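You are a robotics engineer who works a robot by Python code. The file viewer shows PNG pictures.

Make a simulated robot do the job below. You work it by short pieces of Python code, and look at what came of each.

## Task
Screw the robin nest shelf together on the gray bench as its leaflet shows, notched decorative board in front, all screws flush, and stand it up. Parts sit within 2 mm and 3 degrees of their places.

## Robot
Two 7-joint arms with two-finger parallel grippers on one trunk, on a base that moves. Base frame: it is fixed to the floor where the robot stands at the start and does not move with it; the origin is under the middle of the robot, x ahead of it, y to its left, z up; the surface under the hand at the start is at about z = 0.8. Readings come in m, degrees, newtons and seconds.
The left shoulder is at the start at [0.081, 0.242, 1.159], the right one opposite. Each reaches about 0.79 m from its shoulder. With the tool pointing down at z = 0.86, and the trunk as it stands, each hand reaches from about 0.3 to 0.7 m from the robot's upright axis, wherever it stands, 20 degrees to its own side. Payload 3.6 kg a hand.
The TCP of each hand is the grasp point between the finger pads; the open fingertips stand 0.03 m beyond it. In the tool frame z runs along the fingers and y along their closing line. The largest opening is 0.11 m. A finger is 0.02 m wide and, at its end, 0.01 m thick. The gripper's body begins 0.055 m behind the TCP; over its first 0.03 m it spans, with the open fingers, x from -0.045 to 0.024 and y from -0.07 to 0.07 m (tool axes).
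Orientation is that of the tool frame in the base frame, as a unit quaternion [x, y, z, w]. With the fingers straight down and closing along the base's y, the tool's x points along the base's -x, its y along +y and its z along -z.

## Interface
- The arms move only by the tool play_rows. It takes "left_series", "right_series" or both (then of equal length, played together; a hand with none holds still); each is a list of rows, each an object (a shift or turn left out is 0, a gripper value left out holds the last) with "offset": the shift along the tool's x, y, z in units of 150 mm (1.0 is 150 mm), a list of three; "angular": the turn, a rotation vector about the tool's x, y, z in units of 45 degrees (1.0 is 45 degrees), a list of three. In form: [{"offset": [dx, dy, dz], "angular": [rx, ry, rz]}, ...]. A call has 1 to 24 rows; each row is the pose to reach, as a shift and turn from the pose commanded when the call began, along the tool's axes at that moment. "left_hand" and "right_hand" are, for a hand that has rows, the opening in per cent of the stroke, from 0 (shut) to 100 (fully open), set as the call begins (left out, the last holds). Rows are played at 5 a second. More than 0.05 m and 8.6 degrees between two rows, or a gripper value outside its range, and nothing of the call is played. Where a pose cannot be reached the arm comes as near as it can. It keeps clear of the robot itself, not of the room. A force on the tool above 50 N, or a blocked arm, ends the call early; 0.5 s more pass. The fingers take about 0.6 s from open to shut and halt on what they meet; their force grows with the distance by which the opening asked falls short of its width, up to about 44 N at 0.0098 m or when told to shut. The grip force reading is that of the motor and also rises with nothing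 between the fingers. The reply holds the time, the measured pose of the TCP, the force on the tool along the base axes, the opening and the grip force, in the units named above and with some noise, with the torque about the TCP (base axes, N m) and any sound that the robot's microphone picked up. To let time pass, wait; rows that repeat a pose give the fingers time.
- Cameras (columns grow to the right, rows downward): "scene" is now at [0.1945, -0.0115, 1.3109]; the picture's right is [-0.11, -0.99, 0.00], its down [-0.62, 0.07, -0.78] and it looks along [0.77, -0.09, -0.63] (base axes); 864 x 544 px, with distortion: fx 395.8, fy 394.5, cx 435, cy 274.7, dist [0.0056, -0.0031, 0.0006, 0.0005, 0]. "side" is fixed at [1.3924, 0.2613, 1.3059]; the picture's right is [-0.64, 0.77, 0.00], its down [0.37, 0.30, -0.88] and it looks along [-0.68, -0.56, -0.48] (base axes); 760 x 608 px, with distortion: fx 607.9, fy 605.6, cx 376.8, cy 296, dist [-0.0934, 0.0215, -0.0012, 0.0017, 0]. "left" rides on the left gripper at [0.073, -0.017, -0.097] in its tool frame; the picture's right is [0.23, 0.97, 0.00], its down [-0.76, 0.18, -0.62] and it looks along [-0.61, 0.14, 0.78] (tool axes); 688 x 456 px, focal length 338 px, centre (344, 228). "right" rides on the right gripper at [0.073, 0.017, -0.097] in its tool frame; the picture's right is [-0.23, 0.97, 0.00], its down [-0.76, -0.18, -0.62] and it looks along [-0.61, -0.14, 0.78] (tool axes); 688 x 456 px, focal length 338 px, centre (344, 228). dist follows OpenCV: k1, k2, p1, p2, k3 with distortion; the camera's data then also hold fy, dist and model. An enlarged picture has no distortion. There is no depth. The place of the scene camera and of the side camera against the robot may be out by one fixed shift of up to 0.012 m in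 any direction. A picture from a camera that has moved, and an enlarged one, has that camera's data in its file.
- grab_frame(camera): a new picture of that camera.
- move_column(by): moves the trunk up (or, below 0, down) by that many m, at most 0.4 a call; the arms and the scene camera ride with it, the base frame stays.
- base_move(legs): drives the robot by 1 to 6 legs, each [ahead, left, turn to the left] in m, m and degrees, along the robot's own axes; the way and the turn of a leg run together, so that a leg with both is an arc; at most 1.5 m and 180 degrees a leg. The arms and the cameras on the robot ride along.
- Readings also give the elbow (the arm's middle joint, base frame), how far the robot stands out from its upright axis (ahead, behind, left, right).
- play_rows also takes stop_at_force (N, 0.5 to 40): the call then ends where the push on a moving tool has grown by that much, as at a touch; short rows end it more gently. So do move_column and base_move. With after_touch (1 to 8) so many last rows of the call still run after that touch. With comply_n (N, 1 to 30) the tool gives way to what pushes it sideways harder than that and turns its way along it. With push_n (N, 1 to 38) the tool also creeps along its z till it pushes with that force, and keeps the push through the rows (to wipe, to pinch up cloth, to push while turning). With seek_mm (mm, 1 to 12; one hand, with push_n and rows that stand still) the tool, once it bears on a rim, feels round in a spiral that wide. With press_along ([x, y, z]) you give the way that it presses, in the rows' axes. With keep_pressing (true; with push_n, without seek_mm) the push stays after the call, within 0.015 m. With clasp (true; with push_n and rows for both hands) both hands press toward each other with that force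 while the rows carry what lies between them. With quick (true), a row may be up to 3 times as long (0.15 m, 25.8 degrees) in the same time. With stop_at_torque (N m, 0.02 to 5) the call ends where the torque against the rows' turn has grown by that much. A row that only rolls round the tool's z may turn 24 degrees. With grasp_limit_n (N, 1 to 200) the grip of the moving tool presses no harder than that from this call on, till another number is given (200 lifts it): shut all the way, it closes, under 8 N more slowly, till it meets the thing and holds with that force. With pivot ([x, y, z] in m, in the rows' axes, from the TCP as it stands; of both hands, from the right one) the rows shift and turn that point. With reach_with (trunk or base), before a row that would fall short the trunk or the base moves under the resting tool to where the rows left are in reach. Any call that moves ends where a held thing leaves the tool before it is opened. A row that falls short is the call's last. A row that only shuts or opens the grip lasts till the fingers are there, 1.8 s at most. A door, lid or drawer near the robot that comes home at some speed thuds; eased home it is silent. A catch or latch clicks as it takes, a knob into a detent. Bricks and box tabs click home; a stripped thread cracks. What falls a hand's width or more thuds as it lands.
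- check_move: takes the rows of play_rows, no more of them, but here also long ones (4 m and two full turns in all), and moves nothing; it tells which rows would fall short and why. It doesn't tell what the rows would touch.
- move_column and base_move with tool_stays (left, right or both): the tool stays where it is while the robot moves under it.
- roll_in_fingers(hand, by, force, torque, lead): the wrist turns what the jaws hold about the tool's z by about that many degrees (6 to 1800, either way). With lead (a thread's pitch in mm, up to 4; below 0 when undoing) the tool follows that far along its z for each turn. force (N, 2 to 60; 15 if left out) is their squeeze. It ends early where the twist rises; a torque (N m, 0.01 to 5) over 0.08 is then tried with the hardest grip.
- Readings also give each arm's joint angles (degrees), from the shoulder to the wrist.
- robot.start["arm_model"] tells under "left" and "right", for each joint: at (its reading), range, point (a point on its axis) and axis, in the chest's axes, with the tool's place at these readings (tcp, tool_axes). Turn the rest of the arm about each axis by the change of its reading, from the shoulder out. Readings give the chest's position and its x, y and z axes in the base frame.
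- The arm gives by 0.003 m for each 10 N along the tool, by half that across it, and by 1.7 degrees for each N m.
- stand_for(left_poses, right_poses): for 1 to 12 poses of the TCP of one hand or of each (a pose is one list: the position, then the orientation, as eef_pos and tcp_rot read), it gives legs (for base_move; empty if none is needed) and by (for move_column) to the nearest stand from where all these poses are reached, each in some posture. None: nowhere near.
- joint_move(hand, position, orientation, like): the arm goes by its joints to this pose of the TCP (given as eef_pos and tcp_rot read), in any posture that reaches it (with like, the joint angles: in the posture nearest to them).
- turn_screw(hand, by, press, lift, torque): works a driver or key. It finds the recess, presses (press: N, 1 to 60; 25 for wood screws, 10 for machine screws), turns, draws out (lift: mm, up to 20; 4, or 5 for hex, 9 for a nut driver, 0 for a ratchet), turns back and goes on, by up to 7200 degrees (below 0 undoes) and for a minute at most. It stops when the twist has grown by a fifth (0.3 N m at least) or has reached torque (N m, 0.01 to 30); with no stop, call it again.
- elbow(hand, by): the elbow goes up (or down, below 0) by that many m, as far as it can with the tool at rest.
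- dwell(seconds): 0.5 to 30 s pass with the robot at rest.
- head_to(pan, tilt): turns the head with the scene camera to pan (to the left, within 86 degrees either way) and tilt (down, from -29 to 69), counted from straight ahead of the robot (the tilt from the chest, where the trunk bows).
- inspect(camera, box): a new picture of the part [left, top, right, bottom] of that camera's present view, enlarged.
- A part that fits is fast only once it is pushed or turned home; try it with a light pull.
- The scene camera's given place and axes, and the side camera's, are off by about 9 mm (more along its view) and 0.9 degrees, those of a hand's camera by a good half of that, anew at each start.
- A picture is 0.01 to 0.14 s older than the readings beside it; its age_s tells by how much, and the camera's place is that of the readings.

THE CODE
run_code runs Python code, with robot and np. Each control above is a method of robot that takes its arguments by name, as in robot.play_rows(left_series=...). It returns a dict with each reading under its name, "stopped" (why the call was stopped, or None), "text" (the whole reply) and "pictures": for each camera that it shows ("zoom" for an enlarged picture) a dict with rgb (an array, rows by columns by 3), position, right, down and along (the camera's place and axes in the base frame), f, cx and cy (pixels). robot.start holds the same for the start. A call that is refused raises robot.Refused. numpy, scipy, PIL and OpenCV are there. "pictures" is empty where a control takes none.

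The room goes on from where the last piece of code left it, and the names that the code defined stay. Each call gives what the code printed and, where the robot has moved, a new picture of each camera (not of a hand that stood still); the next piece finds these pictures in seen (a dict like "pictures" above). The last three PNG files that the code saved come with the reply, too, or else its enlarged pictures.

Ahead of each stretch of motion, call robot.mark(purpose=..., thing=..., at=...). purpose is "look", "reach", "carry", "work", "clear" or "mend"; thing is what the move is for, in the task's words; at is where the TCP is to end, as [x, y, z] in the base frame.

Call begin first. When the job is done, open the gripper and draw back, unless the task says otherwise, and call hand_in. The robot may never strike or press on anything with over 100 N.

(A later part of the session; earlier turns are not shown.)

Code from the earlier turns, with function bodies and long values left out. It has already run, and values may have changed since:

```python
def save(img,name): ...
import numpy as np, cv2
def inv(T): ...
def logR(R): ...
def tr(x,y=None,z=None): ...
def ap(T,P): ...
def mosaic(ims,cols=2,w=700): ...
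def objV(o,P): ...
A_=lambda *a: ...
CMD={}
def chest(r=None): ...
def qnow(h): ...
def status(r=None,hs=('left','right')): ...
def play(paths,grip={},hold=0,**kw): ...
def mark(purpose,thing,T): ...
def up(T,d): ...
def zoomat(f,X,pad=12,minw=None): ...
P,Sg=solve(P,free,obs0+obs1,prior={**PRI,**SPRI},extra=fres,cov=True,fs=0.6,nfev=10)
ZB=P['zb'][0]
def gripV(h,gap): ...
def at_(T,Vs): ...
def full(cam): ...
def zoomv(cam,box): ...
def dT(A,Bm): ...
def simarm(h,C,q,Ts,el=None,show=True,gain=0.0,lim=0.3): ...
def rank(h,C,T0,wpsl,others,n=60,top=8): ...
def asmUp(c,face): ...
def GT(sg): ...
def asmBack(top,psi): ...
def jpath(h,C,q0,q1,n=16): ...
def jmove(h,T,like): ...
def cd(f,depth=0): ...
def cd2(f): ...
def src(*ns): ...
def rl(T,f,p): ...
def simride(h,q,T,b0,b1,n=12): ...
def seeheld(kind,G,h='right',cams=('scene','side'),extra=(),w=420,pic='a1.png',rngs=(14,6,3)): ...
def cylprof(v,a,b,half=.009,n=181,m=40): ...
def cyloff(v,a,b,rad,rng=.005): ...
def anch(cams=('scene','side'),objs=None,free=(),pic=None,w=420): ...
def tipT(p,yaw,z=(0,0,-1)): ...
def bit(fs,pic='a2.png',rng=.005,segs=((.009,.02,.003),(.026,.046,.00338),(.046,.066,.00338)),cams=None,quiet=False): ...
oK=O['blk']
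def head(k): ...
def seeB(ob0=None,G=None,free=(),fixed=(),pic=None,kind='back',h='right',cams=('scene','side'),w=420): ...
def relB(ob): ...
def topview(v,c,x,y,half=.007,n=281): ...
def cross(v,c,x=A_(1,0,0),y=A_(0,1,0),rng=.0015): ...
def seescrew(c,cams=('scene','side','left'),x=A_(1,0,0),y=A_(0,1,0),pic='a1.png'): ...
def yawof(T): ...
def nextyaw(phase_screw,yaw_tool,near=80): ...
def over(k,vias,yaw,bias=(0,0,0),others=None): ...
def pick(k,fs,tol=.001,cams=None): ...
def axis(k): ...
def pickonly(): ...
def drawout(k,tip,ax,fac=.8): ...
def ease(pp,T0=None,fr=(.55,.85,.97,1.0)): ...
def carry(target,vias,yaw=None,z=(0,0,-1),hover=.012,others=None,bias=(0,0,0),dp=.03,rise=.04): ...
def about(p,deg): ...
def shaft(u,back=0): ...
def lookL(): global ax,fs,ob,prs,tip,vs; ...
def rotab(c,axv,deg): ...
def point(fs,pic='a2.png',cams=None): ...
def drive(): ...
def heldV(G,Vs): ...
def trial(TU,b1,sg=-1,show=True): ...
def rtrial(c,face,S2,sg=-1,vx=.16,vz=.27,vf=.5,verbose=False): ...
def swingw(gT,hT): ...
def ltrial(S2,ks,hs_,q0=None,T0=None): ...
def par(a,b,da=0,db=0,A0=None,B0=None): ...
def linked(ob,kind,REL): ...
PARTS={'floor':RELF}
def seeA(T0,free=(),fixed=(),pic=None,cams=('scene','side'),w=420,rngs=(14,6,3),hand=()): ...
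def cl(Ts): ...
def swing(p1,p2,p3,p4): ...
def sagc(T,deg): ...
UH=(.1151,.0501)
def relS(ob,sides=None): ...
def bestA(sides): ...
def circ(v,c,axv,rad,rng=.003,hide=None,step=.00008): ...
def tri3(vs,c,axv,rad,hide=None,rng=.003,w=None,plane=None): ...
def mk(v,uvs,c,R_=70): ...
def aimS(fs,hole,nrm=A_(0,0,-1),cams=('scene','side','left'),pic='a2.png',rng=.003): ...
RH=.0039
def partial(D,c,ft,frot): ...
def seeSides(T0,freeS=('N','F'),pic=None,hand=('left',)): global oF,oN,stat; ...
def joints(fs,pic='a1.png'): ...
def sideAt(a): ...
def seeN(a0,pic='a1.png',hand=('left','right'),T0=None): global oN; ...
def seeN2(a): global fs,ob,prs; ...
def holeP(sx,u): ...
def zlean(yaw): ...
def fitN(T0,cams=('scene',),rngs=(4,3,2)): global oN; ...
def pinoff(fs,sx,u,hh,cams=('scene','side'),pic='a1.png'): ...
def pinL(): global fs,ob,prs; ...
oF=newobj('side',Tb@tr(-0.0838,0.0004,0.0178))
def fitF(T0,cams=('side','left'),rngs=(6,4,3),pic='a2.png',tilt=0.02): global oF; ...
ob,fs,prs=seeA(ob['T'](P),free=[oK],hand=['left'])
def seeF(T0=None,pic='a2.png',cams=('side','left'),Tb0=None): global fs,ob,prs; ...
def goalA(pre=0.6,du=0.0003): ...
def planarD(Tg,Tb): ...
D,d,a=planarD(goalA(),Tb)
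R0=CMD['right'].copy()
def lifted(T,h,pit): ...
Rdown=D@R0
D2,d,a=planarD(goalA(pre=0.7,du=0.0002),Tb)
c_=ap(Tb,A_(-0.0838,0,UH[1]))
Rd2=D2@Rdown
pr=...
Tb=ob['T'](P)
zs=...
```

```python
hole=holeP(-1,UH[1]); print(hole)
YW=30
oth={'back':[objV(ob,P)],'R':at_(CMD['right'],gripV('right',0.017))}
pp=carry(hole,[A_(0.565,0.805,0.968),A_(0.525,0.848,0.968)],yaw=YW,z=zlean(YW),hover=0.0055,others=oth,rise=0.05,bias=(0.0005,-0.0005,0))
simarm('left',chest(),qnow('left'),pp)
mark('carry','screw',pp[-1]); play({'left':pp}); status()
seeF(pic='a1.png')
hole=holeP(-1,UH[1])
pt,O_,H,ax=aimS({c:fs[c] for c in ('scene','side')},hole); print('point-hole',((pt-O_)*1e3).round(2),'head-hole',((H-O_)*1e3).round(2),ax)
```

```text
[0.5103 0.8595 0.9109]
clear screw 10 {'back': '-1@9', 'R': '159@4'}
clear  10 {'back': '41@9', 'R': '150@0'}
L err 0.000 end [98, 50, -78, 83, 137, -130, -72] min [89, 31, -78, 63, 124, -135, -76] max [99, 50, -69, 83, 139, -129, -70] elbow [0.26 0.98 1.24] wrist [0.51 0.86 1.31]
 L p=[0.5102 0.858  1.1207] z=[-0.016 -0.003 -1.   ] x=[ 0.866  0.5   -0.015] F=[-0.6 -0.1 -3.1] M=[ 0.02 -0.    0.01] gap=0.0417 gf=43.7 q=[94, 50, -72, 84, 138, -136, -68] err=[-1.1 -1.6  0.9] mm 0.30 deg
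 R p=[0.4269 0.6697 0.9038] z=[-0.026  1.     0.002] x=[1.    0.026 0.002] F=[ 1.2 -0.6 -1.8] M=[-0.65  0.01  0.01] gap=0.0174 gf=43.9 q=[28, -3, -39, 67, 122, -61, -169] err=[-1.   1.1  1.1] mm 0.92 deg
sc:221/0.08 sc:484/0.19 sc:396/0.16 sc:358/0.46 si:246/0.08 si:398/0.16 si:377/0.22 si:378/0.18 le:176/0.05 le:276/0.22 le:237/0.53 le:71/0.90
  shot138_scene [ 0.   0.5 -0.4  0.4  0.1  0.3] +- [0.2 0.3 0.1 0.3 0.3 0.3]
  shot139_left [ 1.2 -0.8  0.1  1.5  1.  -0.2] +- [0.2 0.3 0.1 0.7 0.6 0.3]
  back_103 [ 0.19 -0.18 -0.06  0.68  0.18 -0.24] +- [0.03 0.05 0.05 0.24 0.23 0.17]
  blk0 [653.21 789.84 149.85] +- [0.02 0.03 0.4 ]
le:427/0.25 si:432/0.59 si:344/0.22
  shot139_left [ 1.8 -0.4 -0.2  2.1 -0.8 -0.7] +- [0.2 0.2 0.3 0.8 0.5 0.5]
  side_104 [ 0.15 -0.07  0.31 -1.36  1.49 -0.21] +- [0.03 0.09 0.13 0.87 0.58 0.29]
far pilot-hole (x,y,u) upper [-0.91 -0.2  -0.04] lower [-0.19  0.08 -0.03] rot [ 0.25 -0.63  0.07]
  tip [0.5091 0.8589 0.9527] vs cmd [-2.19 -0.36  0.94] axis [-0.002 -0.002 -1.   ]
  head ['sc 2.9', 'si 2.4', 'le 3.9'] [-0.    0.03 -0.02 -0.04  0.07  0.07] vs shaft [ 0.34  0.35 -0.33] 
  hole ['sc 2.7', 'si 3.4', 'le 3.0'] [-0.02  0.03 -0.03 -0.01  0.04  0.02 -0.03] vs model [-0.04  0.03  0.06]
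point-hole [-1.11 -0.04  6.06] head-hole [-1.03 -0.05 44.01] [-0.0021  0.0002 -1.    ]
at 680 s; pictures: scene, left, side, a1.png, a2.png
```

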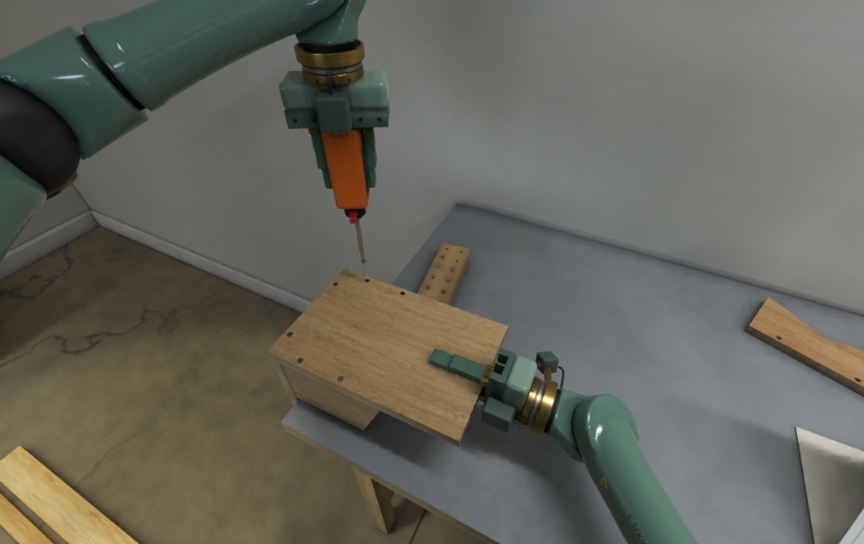

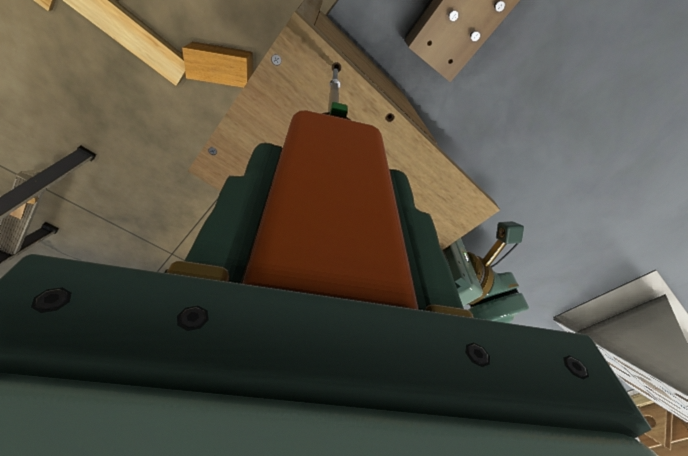

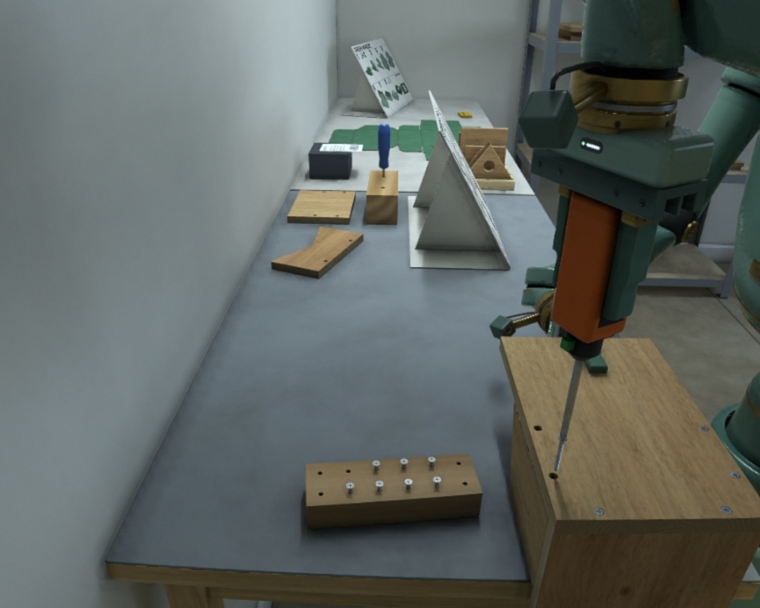

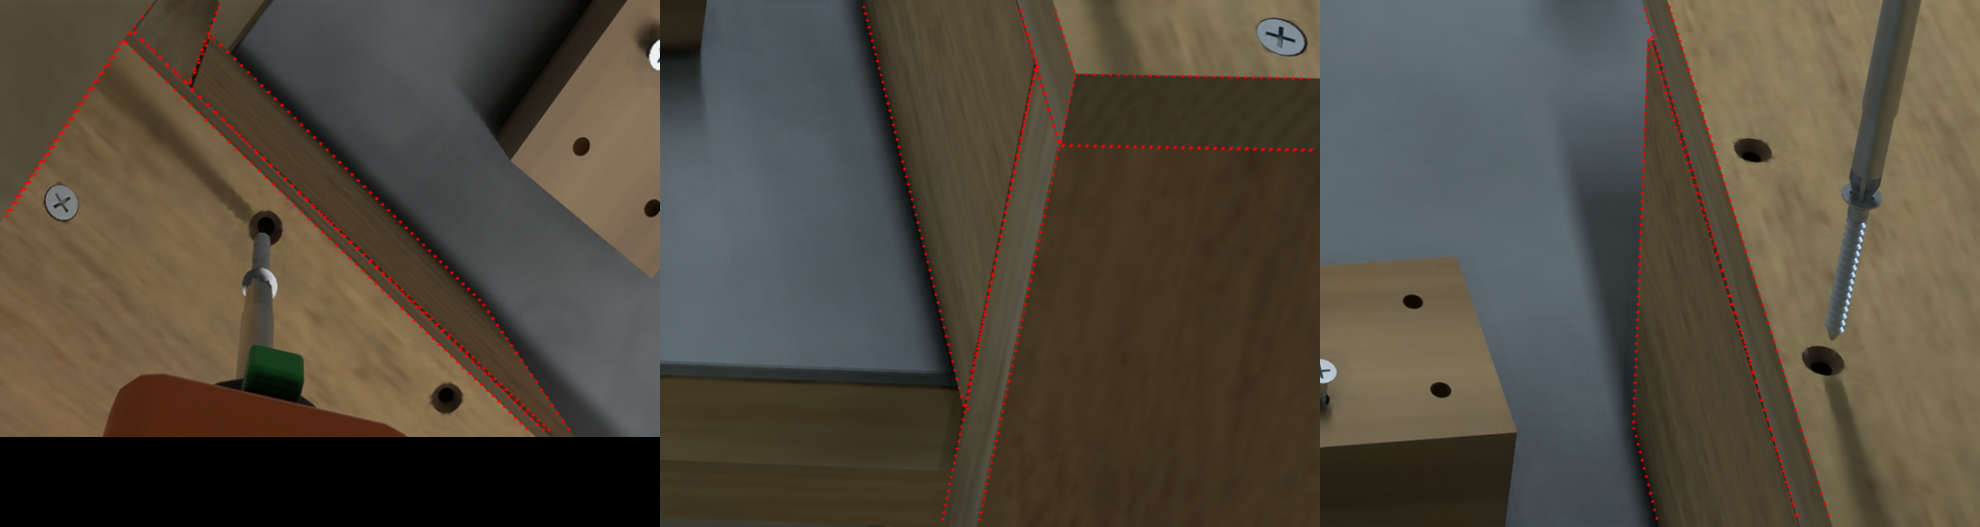

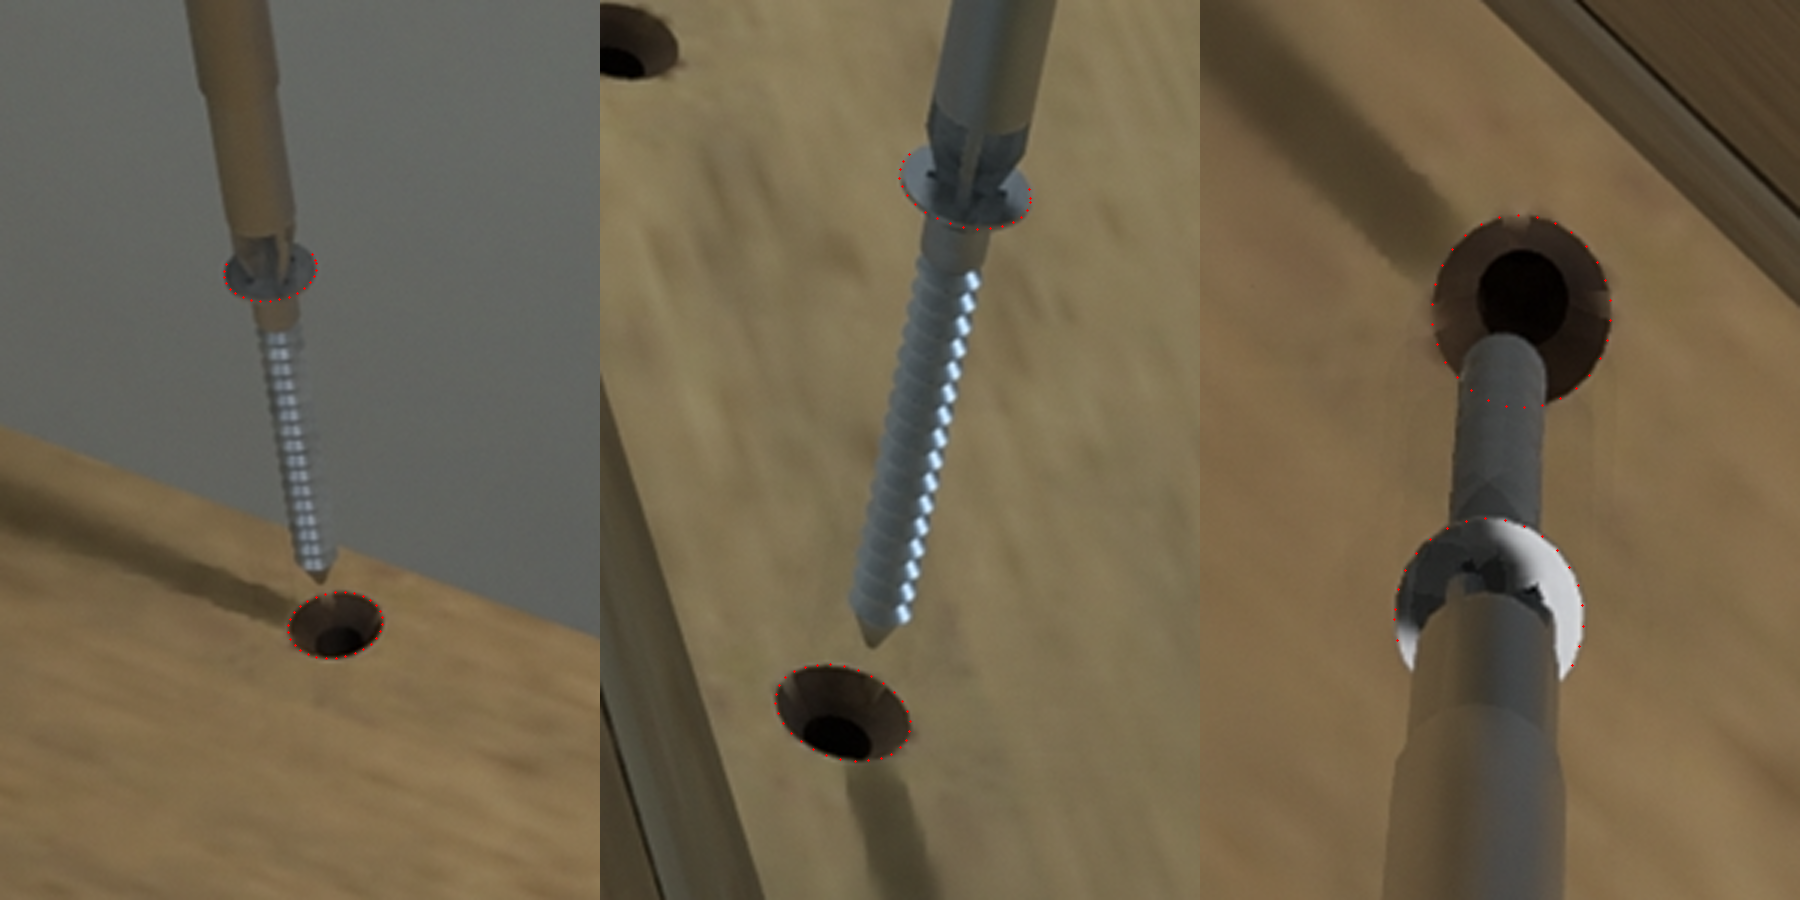

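```python
L0=CMD['left']
e=A_(0.0013,0.0,0)
pp=[tr(e*f)@up(L0,-h_) for f,h_ in ((0.7,0.002),(1,0.0045),(1,0.007),(1,0.010),(1,0.014),(1,0.018),(1,0.0205),(1,0.0215))]
mark('carry','screw',pp[-1]); play({'left':pp},stop_at_force=3); status()
ob,fs,prs=seeA(ob['T'](P),free=[oK],hand=['left'])
hole=holeP(-1,UH[1])
def headoff(fs,hole,pic='a2.png',cams=('scene','side','left')):
    tip,ax,vs=bit(fs,pic=None,quiet=True,cams=[c for c in cams if c!='left'])
    hc=tip-0.0026*ax
    if 'left' in cams: vs=vs+[zoomat(full('left'),np.array([hc,hole]))]
    H,q1,r1,u1=tri3(vs,hc,ax,RH,hide=0.0034,rng=0.003)
    print('  head',q1,r1,'vs hole',((H-hole)*1e3).round(2))
    if pic: save(np.hstack([mk(v,[a],(H+hole)/2,100) for v,a in zip(vs,u1)]),pic)
    return H,ax
H,ax=headoff(fs,hole)
```

```text
L p=[0.5122 0.8581 1.0995] z=[-0.014 -0.002 -1.   ] x=[ 0.866  0.5   -0.013] F=[-1.  -0.3 -3.1] M=[-0.01 -0.03 -0.04] gap=0.0417 gf=43.6 q=[90, 50, -70, 84, 134, -133, -70] err=[-0.4 -1.5  1.2] mm 0.32 deg
 R p=[0.427  0.6698 0.9038] z=[-0.026  1.     0.002] x=[1.    0.026 0.002] F=[ 0.1 -0.8 -2.4] M=[-0.65 -0.02  0.01] gap=0.0174 gf=43.9 q=[28, -3, -39, 67, 122, -61, -169] err=[-0.9  1.2  1.1] mm 0.92 deg
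sc:221/0.08 sc:488/0.20 sc:392/0.19 sc:363/0.49 si:248/0.09 si:386/0.15 si:378/0.23 si:375/0.16 le:177/0.04 le:292/0.20 le:232/0.50 le:73/0.93
  shot138_scene [ 0.   0.5 -0.4  0.4  0.1  0.3] +- [0.2 0.2 0.1 0.3 0.3 0.3]
  shot140_left [ 1.7 -0.7  0.2  0.5  0.9  0.4] +- [0.2 0.2 0.1 0.7 0.6 0.3]
  back_105 [-0.01 -0.    0.   -0.03 -0.   -0.2 ] +- [0.03 0.05 0.05 0.24 0.23 0.17]
  blk0 [653.21 789.84 149.91] +- [0.02 0.03 0.4 ]
  tip [0.5104 0.8591 0.9315] vs cmd [-2.19 -0.15  1.26] axis [-0.001 -0.002 -1.   ]
  head ['sc 2.7', 'si 2.3', 'le 3.5'] [-0.06  0.03 -0.07 -0.03  0.05  0.01] vs hole [ 0.12  0.19 22.46]
at 682 s; pictures: scene, left, side, a2.png
```

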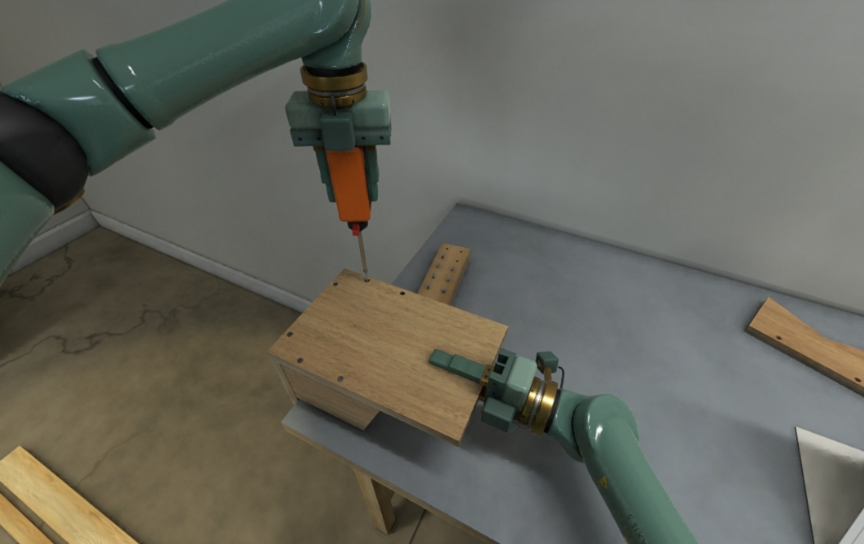

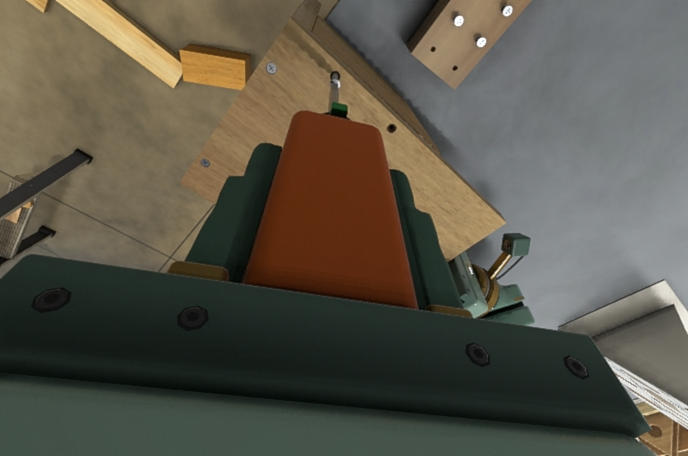

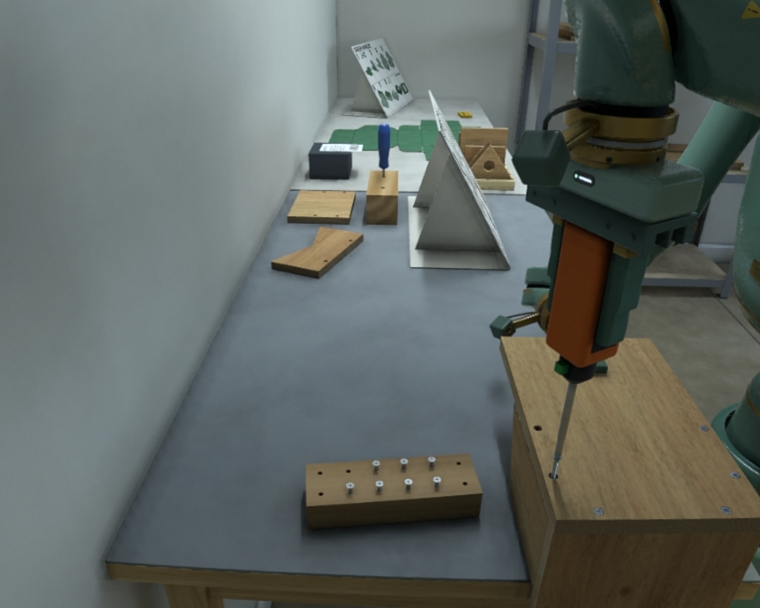

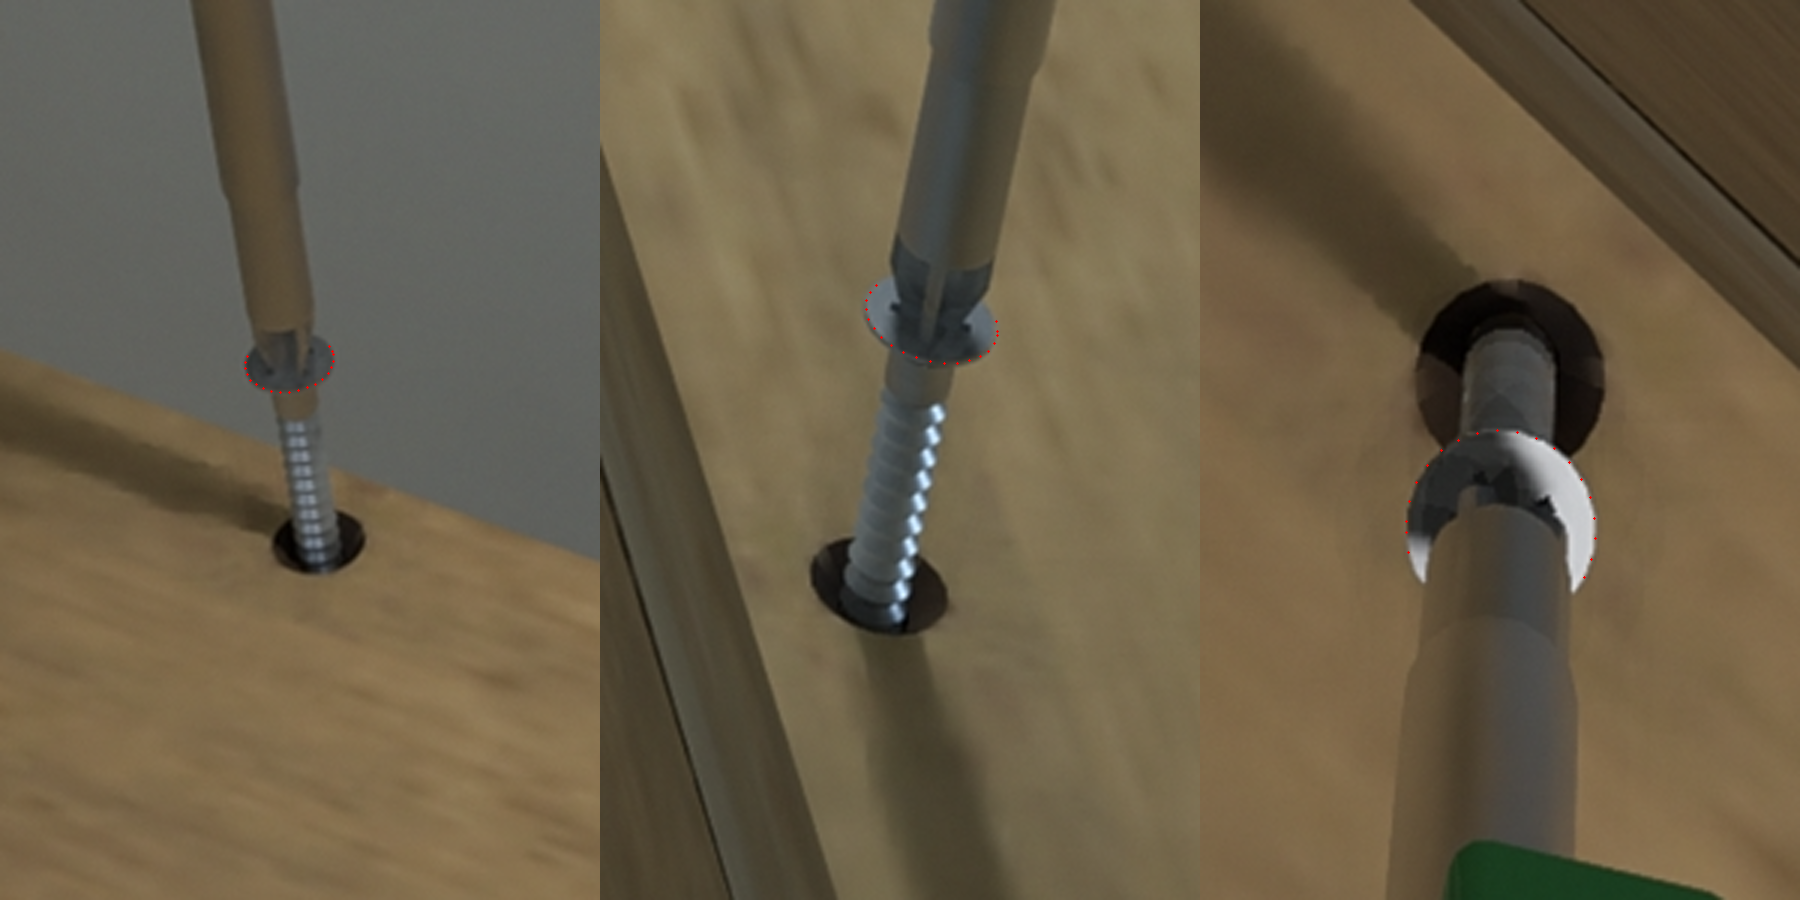

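```python
L0=CMD['left']
pp=[up(L0,-h_*1e-3) for h_ in (2,4,7.5,10.5,11.7,11.7,11.7,8,5.5,5.5)]
mark('work','screw',pp[4]); r=play({'left':pp}); status()
seeF(pic='a1.png')
hole=holeP(-1,UH[1])
vs=[zoomat(fs[c],np.array([hole,hole+[0,0,0.016]]),pad=10) for c in ('scene','side','left')]
H,q1,r1,u1=tri3(vs,hole+[0,0,0.016],A_(0,0,-1),RH,hide=0.0034,rng=0.004); print(q1,r1,((H-hole)*1e3).round(2))
save(np.hstack([mk(v,[a],(H+hole)/2,100) for v,a in zip(vs,u1)]),'a2.png')
```

```text
L p=[0.511  0.8594 1.0927] z=[-0.013 -0.009 -1.   ] x=[ 0.866  0.5   -0.016] F=[-0.6 -0.7 -3.2] M=[-0.13 -0.02  0.  ] gap=0.0417 gf=43.8 q=[89, 50, -70, 85, 133, -132, -71] err=[-1.6 -0.2 -0.1] mm 0.14 deg
 R p=[0.4268 0.6697 0.9038] z=[-0.024  1.     0.003] x=[1.    0.024 0.   ] F=[-0.3 -0.3 -2.2] M=[-0.61 -0.06 -0.03] gap=0.0174 gf=44.2 q=[28, -3, -39, 67, 122, -61, -169] err=[-1.1  1.1  1.1] mm 0.98 deg
sc:221/0.07 sc:488/0.20 sc:396/0.17 sc:362/0.50 si:248/0.09 si:382/0.14 si:371/0.24 si:381/0.18 le:177/0.05 le:295/0.22 le:233/0.47 le:74/0.85
  shot141_scene [ 0.   0.4 -0.4  0.2  0.1  0.2] +- [0.2 0.2 0.1 0.3 0.3 0.3]
  shot142_left [ 1.2  0.2 -0.6  1.5  0.2 -1.2] +- [0.2 0.2 0.1 0.7 0.5 0.3]
  back_106 [-0.19 -0.01  0.08  0.29 -0.72 -0.19] +- [0.03 0.05 0.05 0.24 0.23 0.18]
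  blk0 [653.21 789.84 149.84] +- [0.02 0.03 0.4 ]
le:433/0.28 si:429/0.62 si:334/0.23
  shot142_left [ 1.7  0.4 -0.9  1.6 -1.  -1.7] +- [0.2 0.2 0.2 0.7 0.5 0.6]
  side_107 [-0.04 -0.13  0.25 -2.62 -3.66 -0.29] +- [0.03 0.07 0.13 0.84 0.63 0.33]
far pilot-hole (x,y,u) upper [-0.87 -0.38 -0.08] lower [-0.15  0.1  -0.07] rot [ 0.42 -0.64  0.23]
['sc 2.7', 'si 2.6', 'le 3.8'] [-0.    0.01 -0.03 -0.01  0.07 -0.02] [ 0.34 -0.07 16.12]
at 684 s; pictures: scene, left, side, a1.png, a2.png
```

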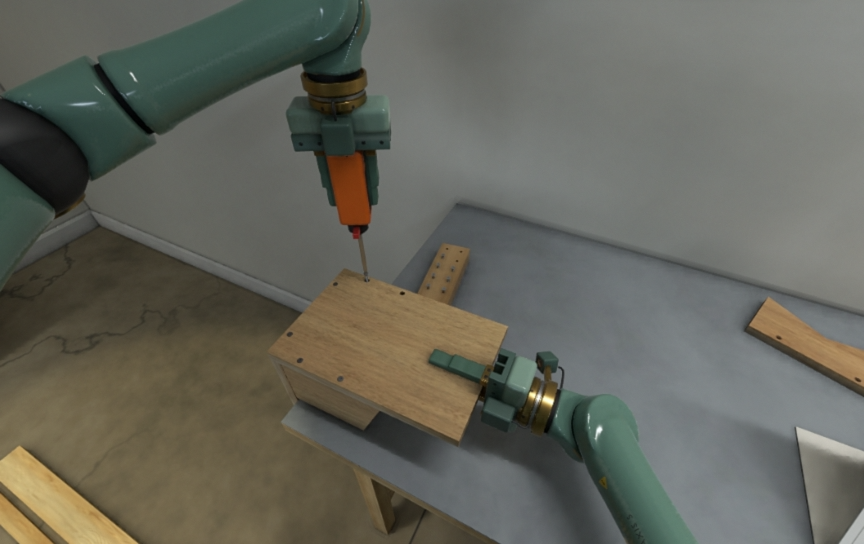

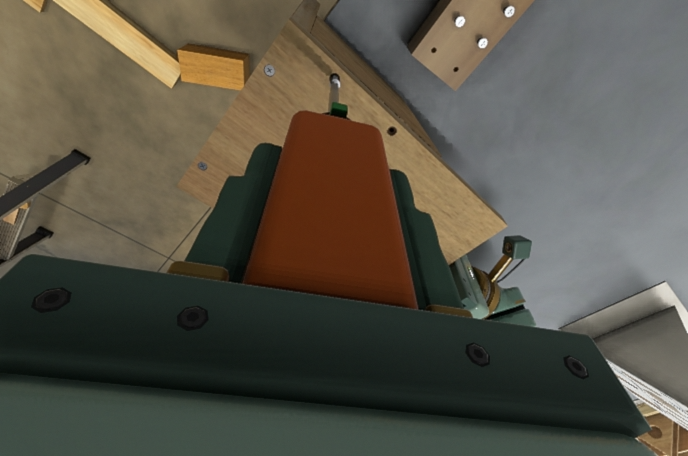

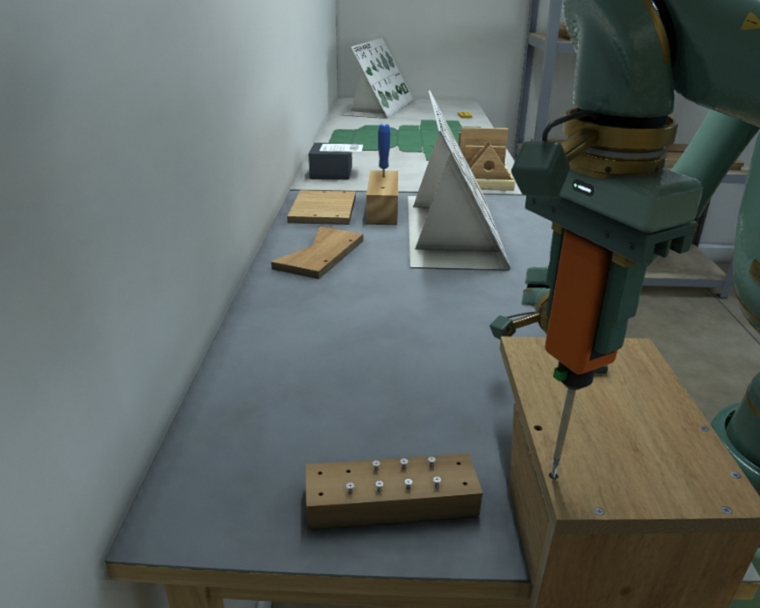

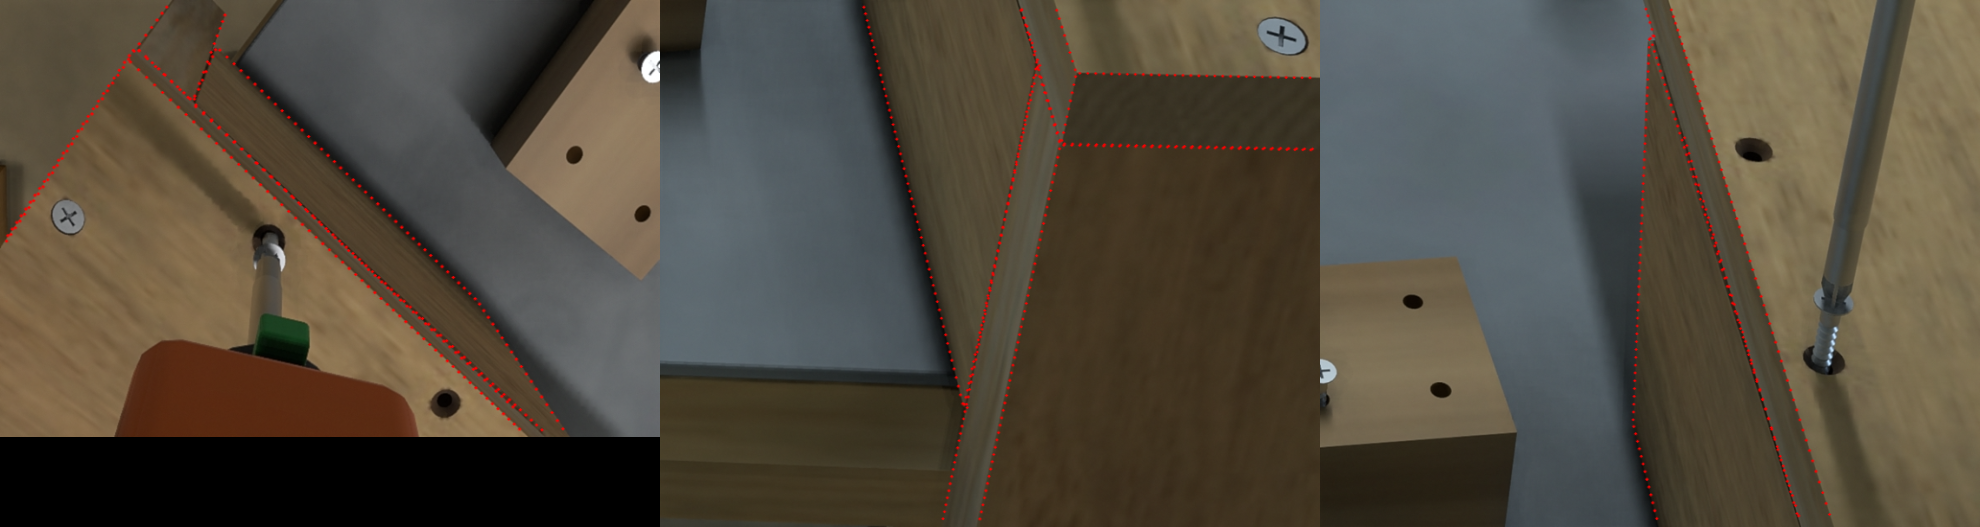

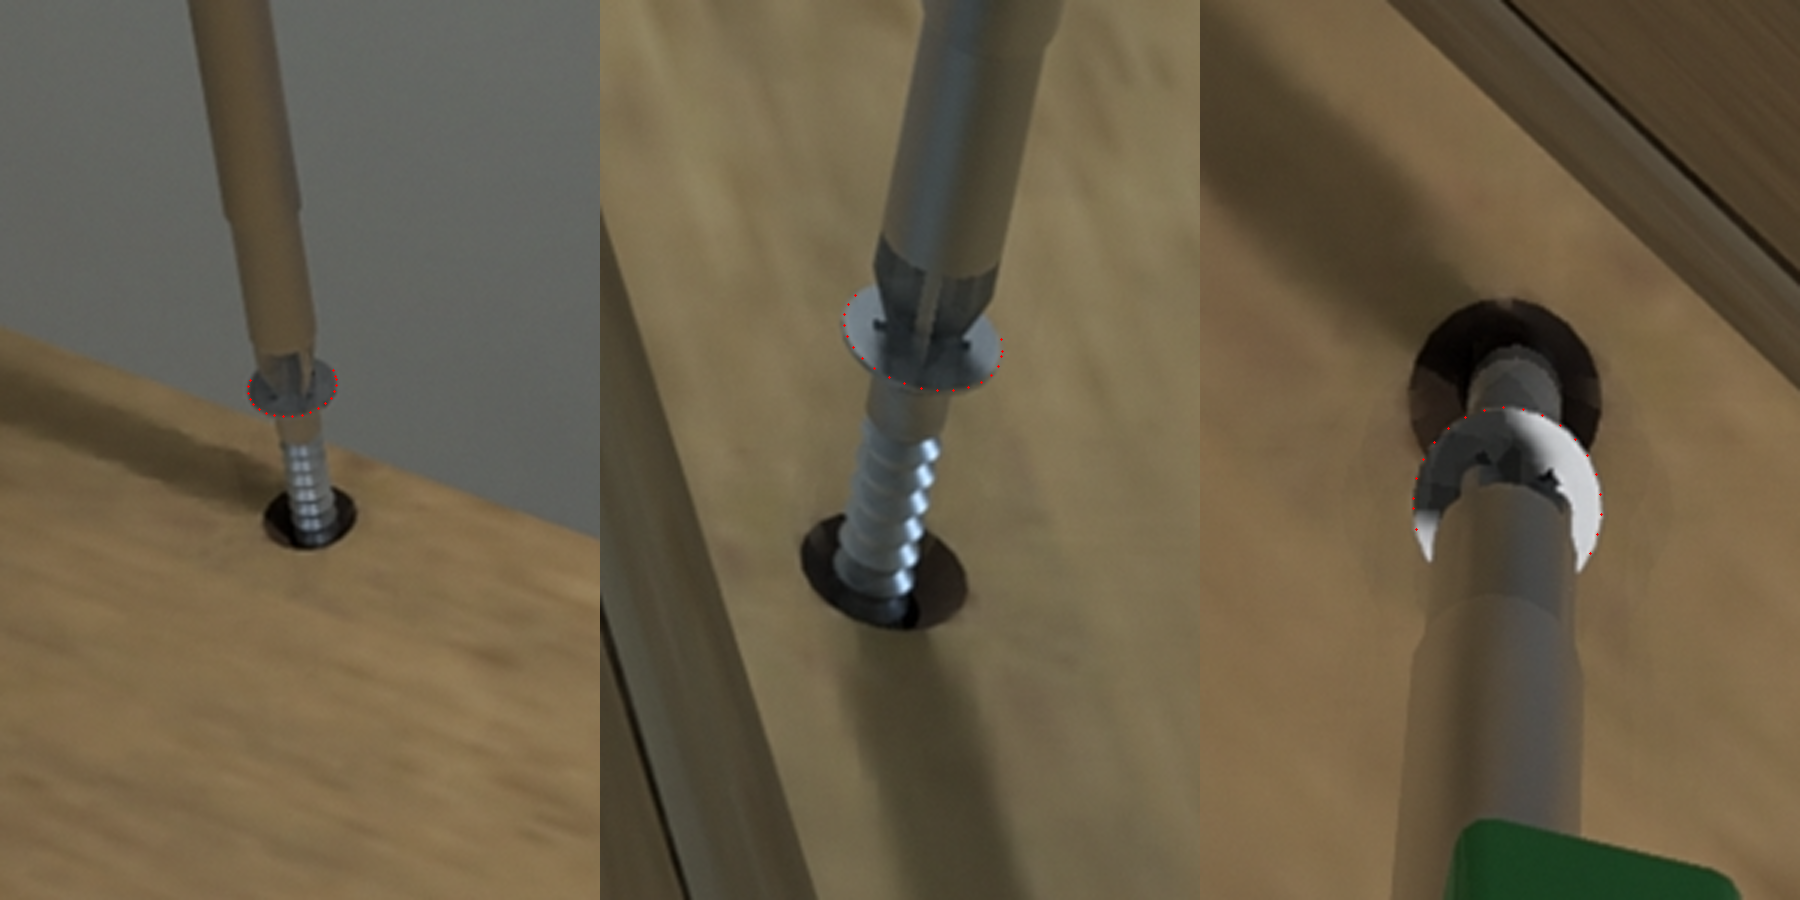

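```python
L0=CMD['left']
pp=[up(L0,-h_*1e-3) for h_ in (3,5.5,6.5,6.5,3,0,-1.5,-3.5,-6)]
mark('work','screw',pp[3]); r=play({'left':pp}); status()
seeF(pic='a1.png')
hole=holeP(-1,UH[1])
vs=[zoomat(fs[c],np.array([hole,hole+[0,0,0.016]]),pad=10) for c in ('scene','side','left')]
H,q1,r1,u1=tri3(vs[:2],hole+[0,0,0.0155],A_(0,0,-1),RH,hide=0.0034,rng=0.004); print(q1,r1,((H-hole)*1e3).round(2))
save(np.hstack([mk(v,a,(H+hole)/2,100) for v,a in zip(vs,[[u1[0]],[u1[1]],[]])]),'a2.png')
```

```text
L p=[0.5138 0.8599 1.0987] z=[-0.013 -0.003 -1.   ] x=[ 0.866  0.5   -0.013] F=[-0.9 -0.2 -4.3] M=[ 0.02  0.02 -0.01] gap=0.0417 gf=43.6 q=[90, 50, -70, 84, 134, -133, -70] err=[ 1.2  0.3 -0.1] mm 0.21 deg
 R p=[0.4269 0.6699 0.9039] z=[-0.026  1.     0.002] x=[1.    0.026 0.002] F=[-0.7 -0.2 -3. ] M=[-0.59 -0.08 -0.09] gap=0.0174 gf=44.4 q=[28, -3, -39, 67, 122, -61, -169] err=[-1.   1.3  1.2] mm 0.92 deg
sc:220/0.08 sc:489/0.19 sc:394/0.19 sc:363/0.49 si:247/0.09 si:372/0.16 si:367/0.25 si:369/0.18 le:178/0.04 le:290/0.21 le:236/0.52 le:74/0.90
  shot138_scene [-0.1  0.4 -0.5  0.2  0.1  0.3] +- [0.2 0.2 0.1 0.3 0.3 0.3]
  shot143_left [ 1.6 -1.4  0.1  0.4  0.4 -1. ] +- [0.2 0.2 0.1 0.7 0.6 0.3]
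  back_108 [ 0.02  0.13 -0.04 -0.84  0.3   0.8 ] +- [0.03 0.05 0.05 0.24 0.23 0.18]
  blk0 [653.21 789.84 149.9 ] +- [0.02 0.03 0.4 ]
le:422/0.30 si:431/0.64 si:324/0.24
  shot143_left [ 2.1 -1.2 -0.2  0.6 -0.9 -1.4] +- [0.2 0.2 0.2 0.7 0.5 0.6]
  side_109 [ 0.01  0.17  0.21 -2.04  0.29  0.31] +- [0.03 0.07 0.13 0.84 0.66 0.35]
far pilot-hole (x,y,u) upper [-0.91 -0.74 -0.16] lower [-0.22 -0.18 -0.15] rot [ 0.49 -0.61  0.23]
['sc 1.8', 'si 2.9'] [ 0.09 -0.04  0.09  0.04] [ 0.3  -0.33 15.82]
at 686 s; pictures: scene, left, side, a1.png, a2.png
```

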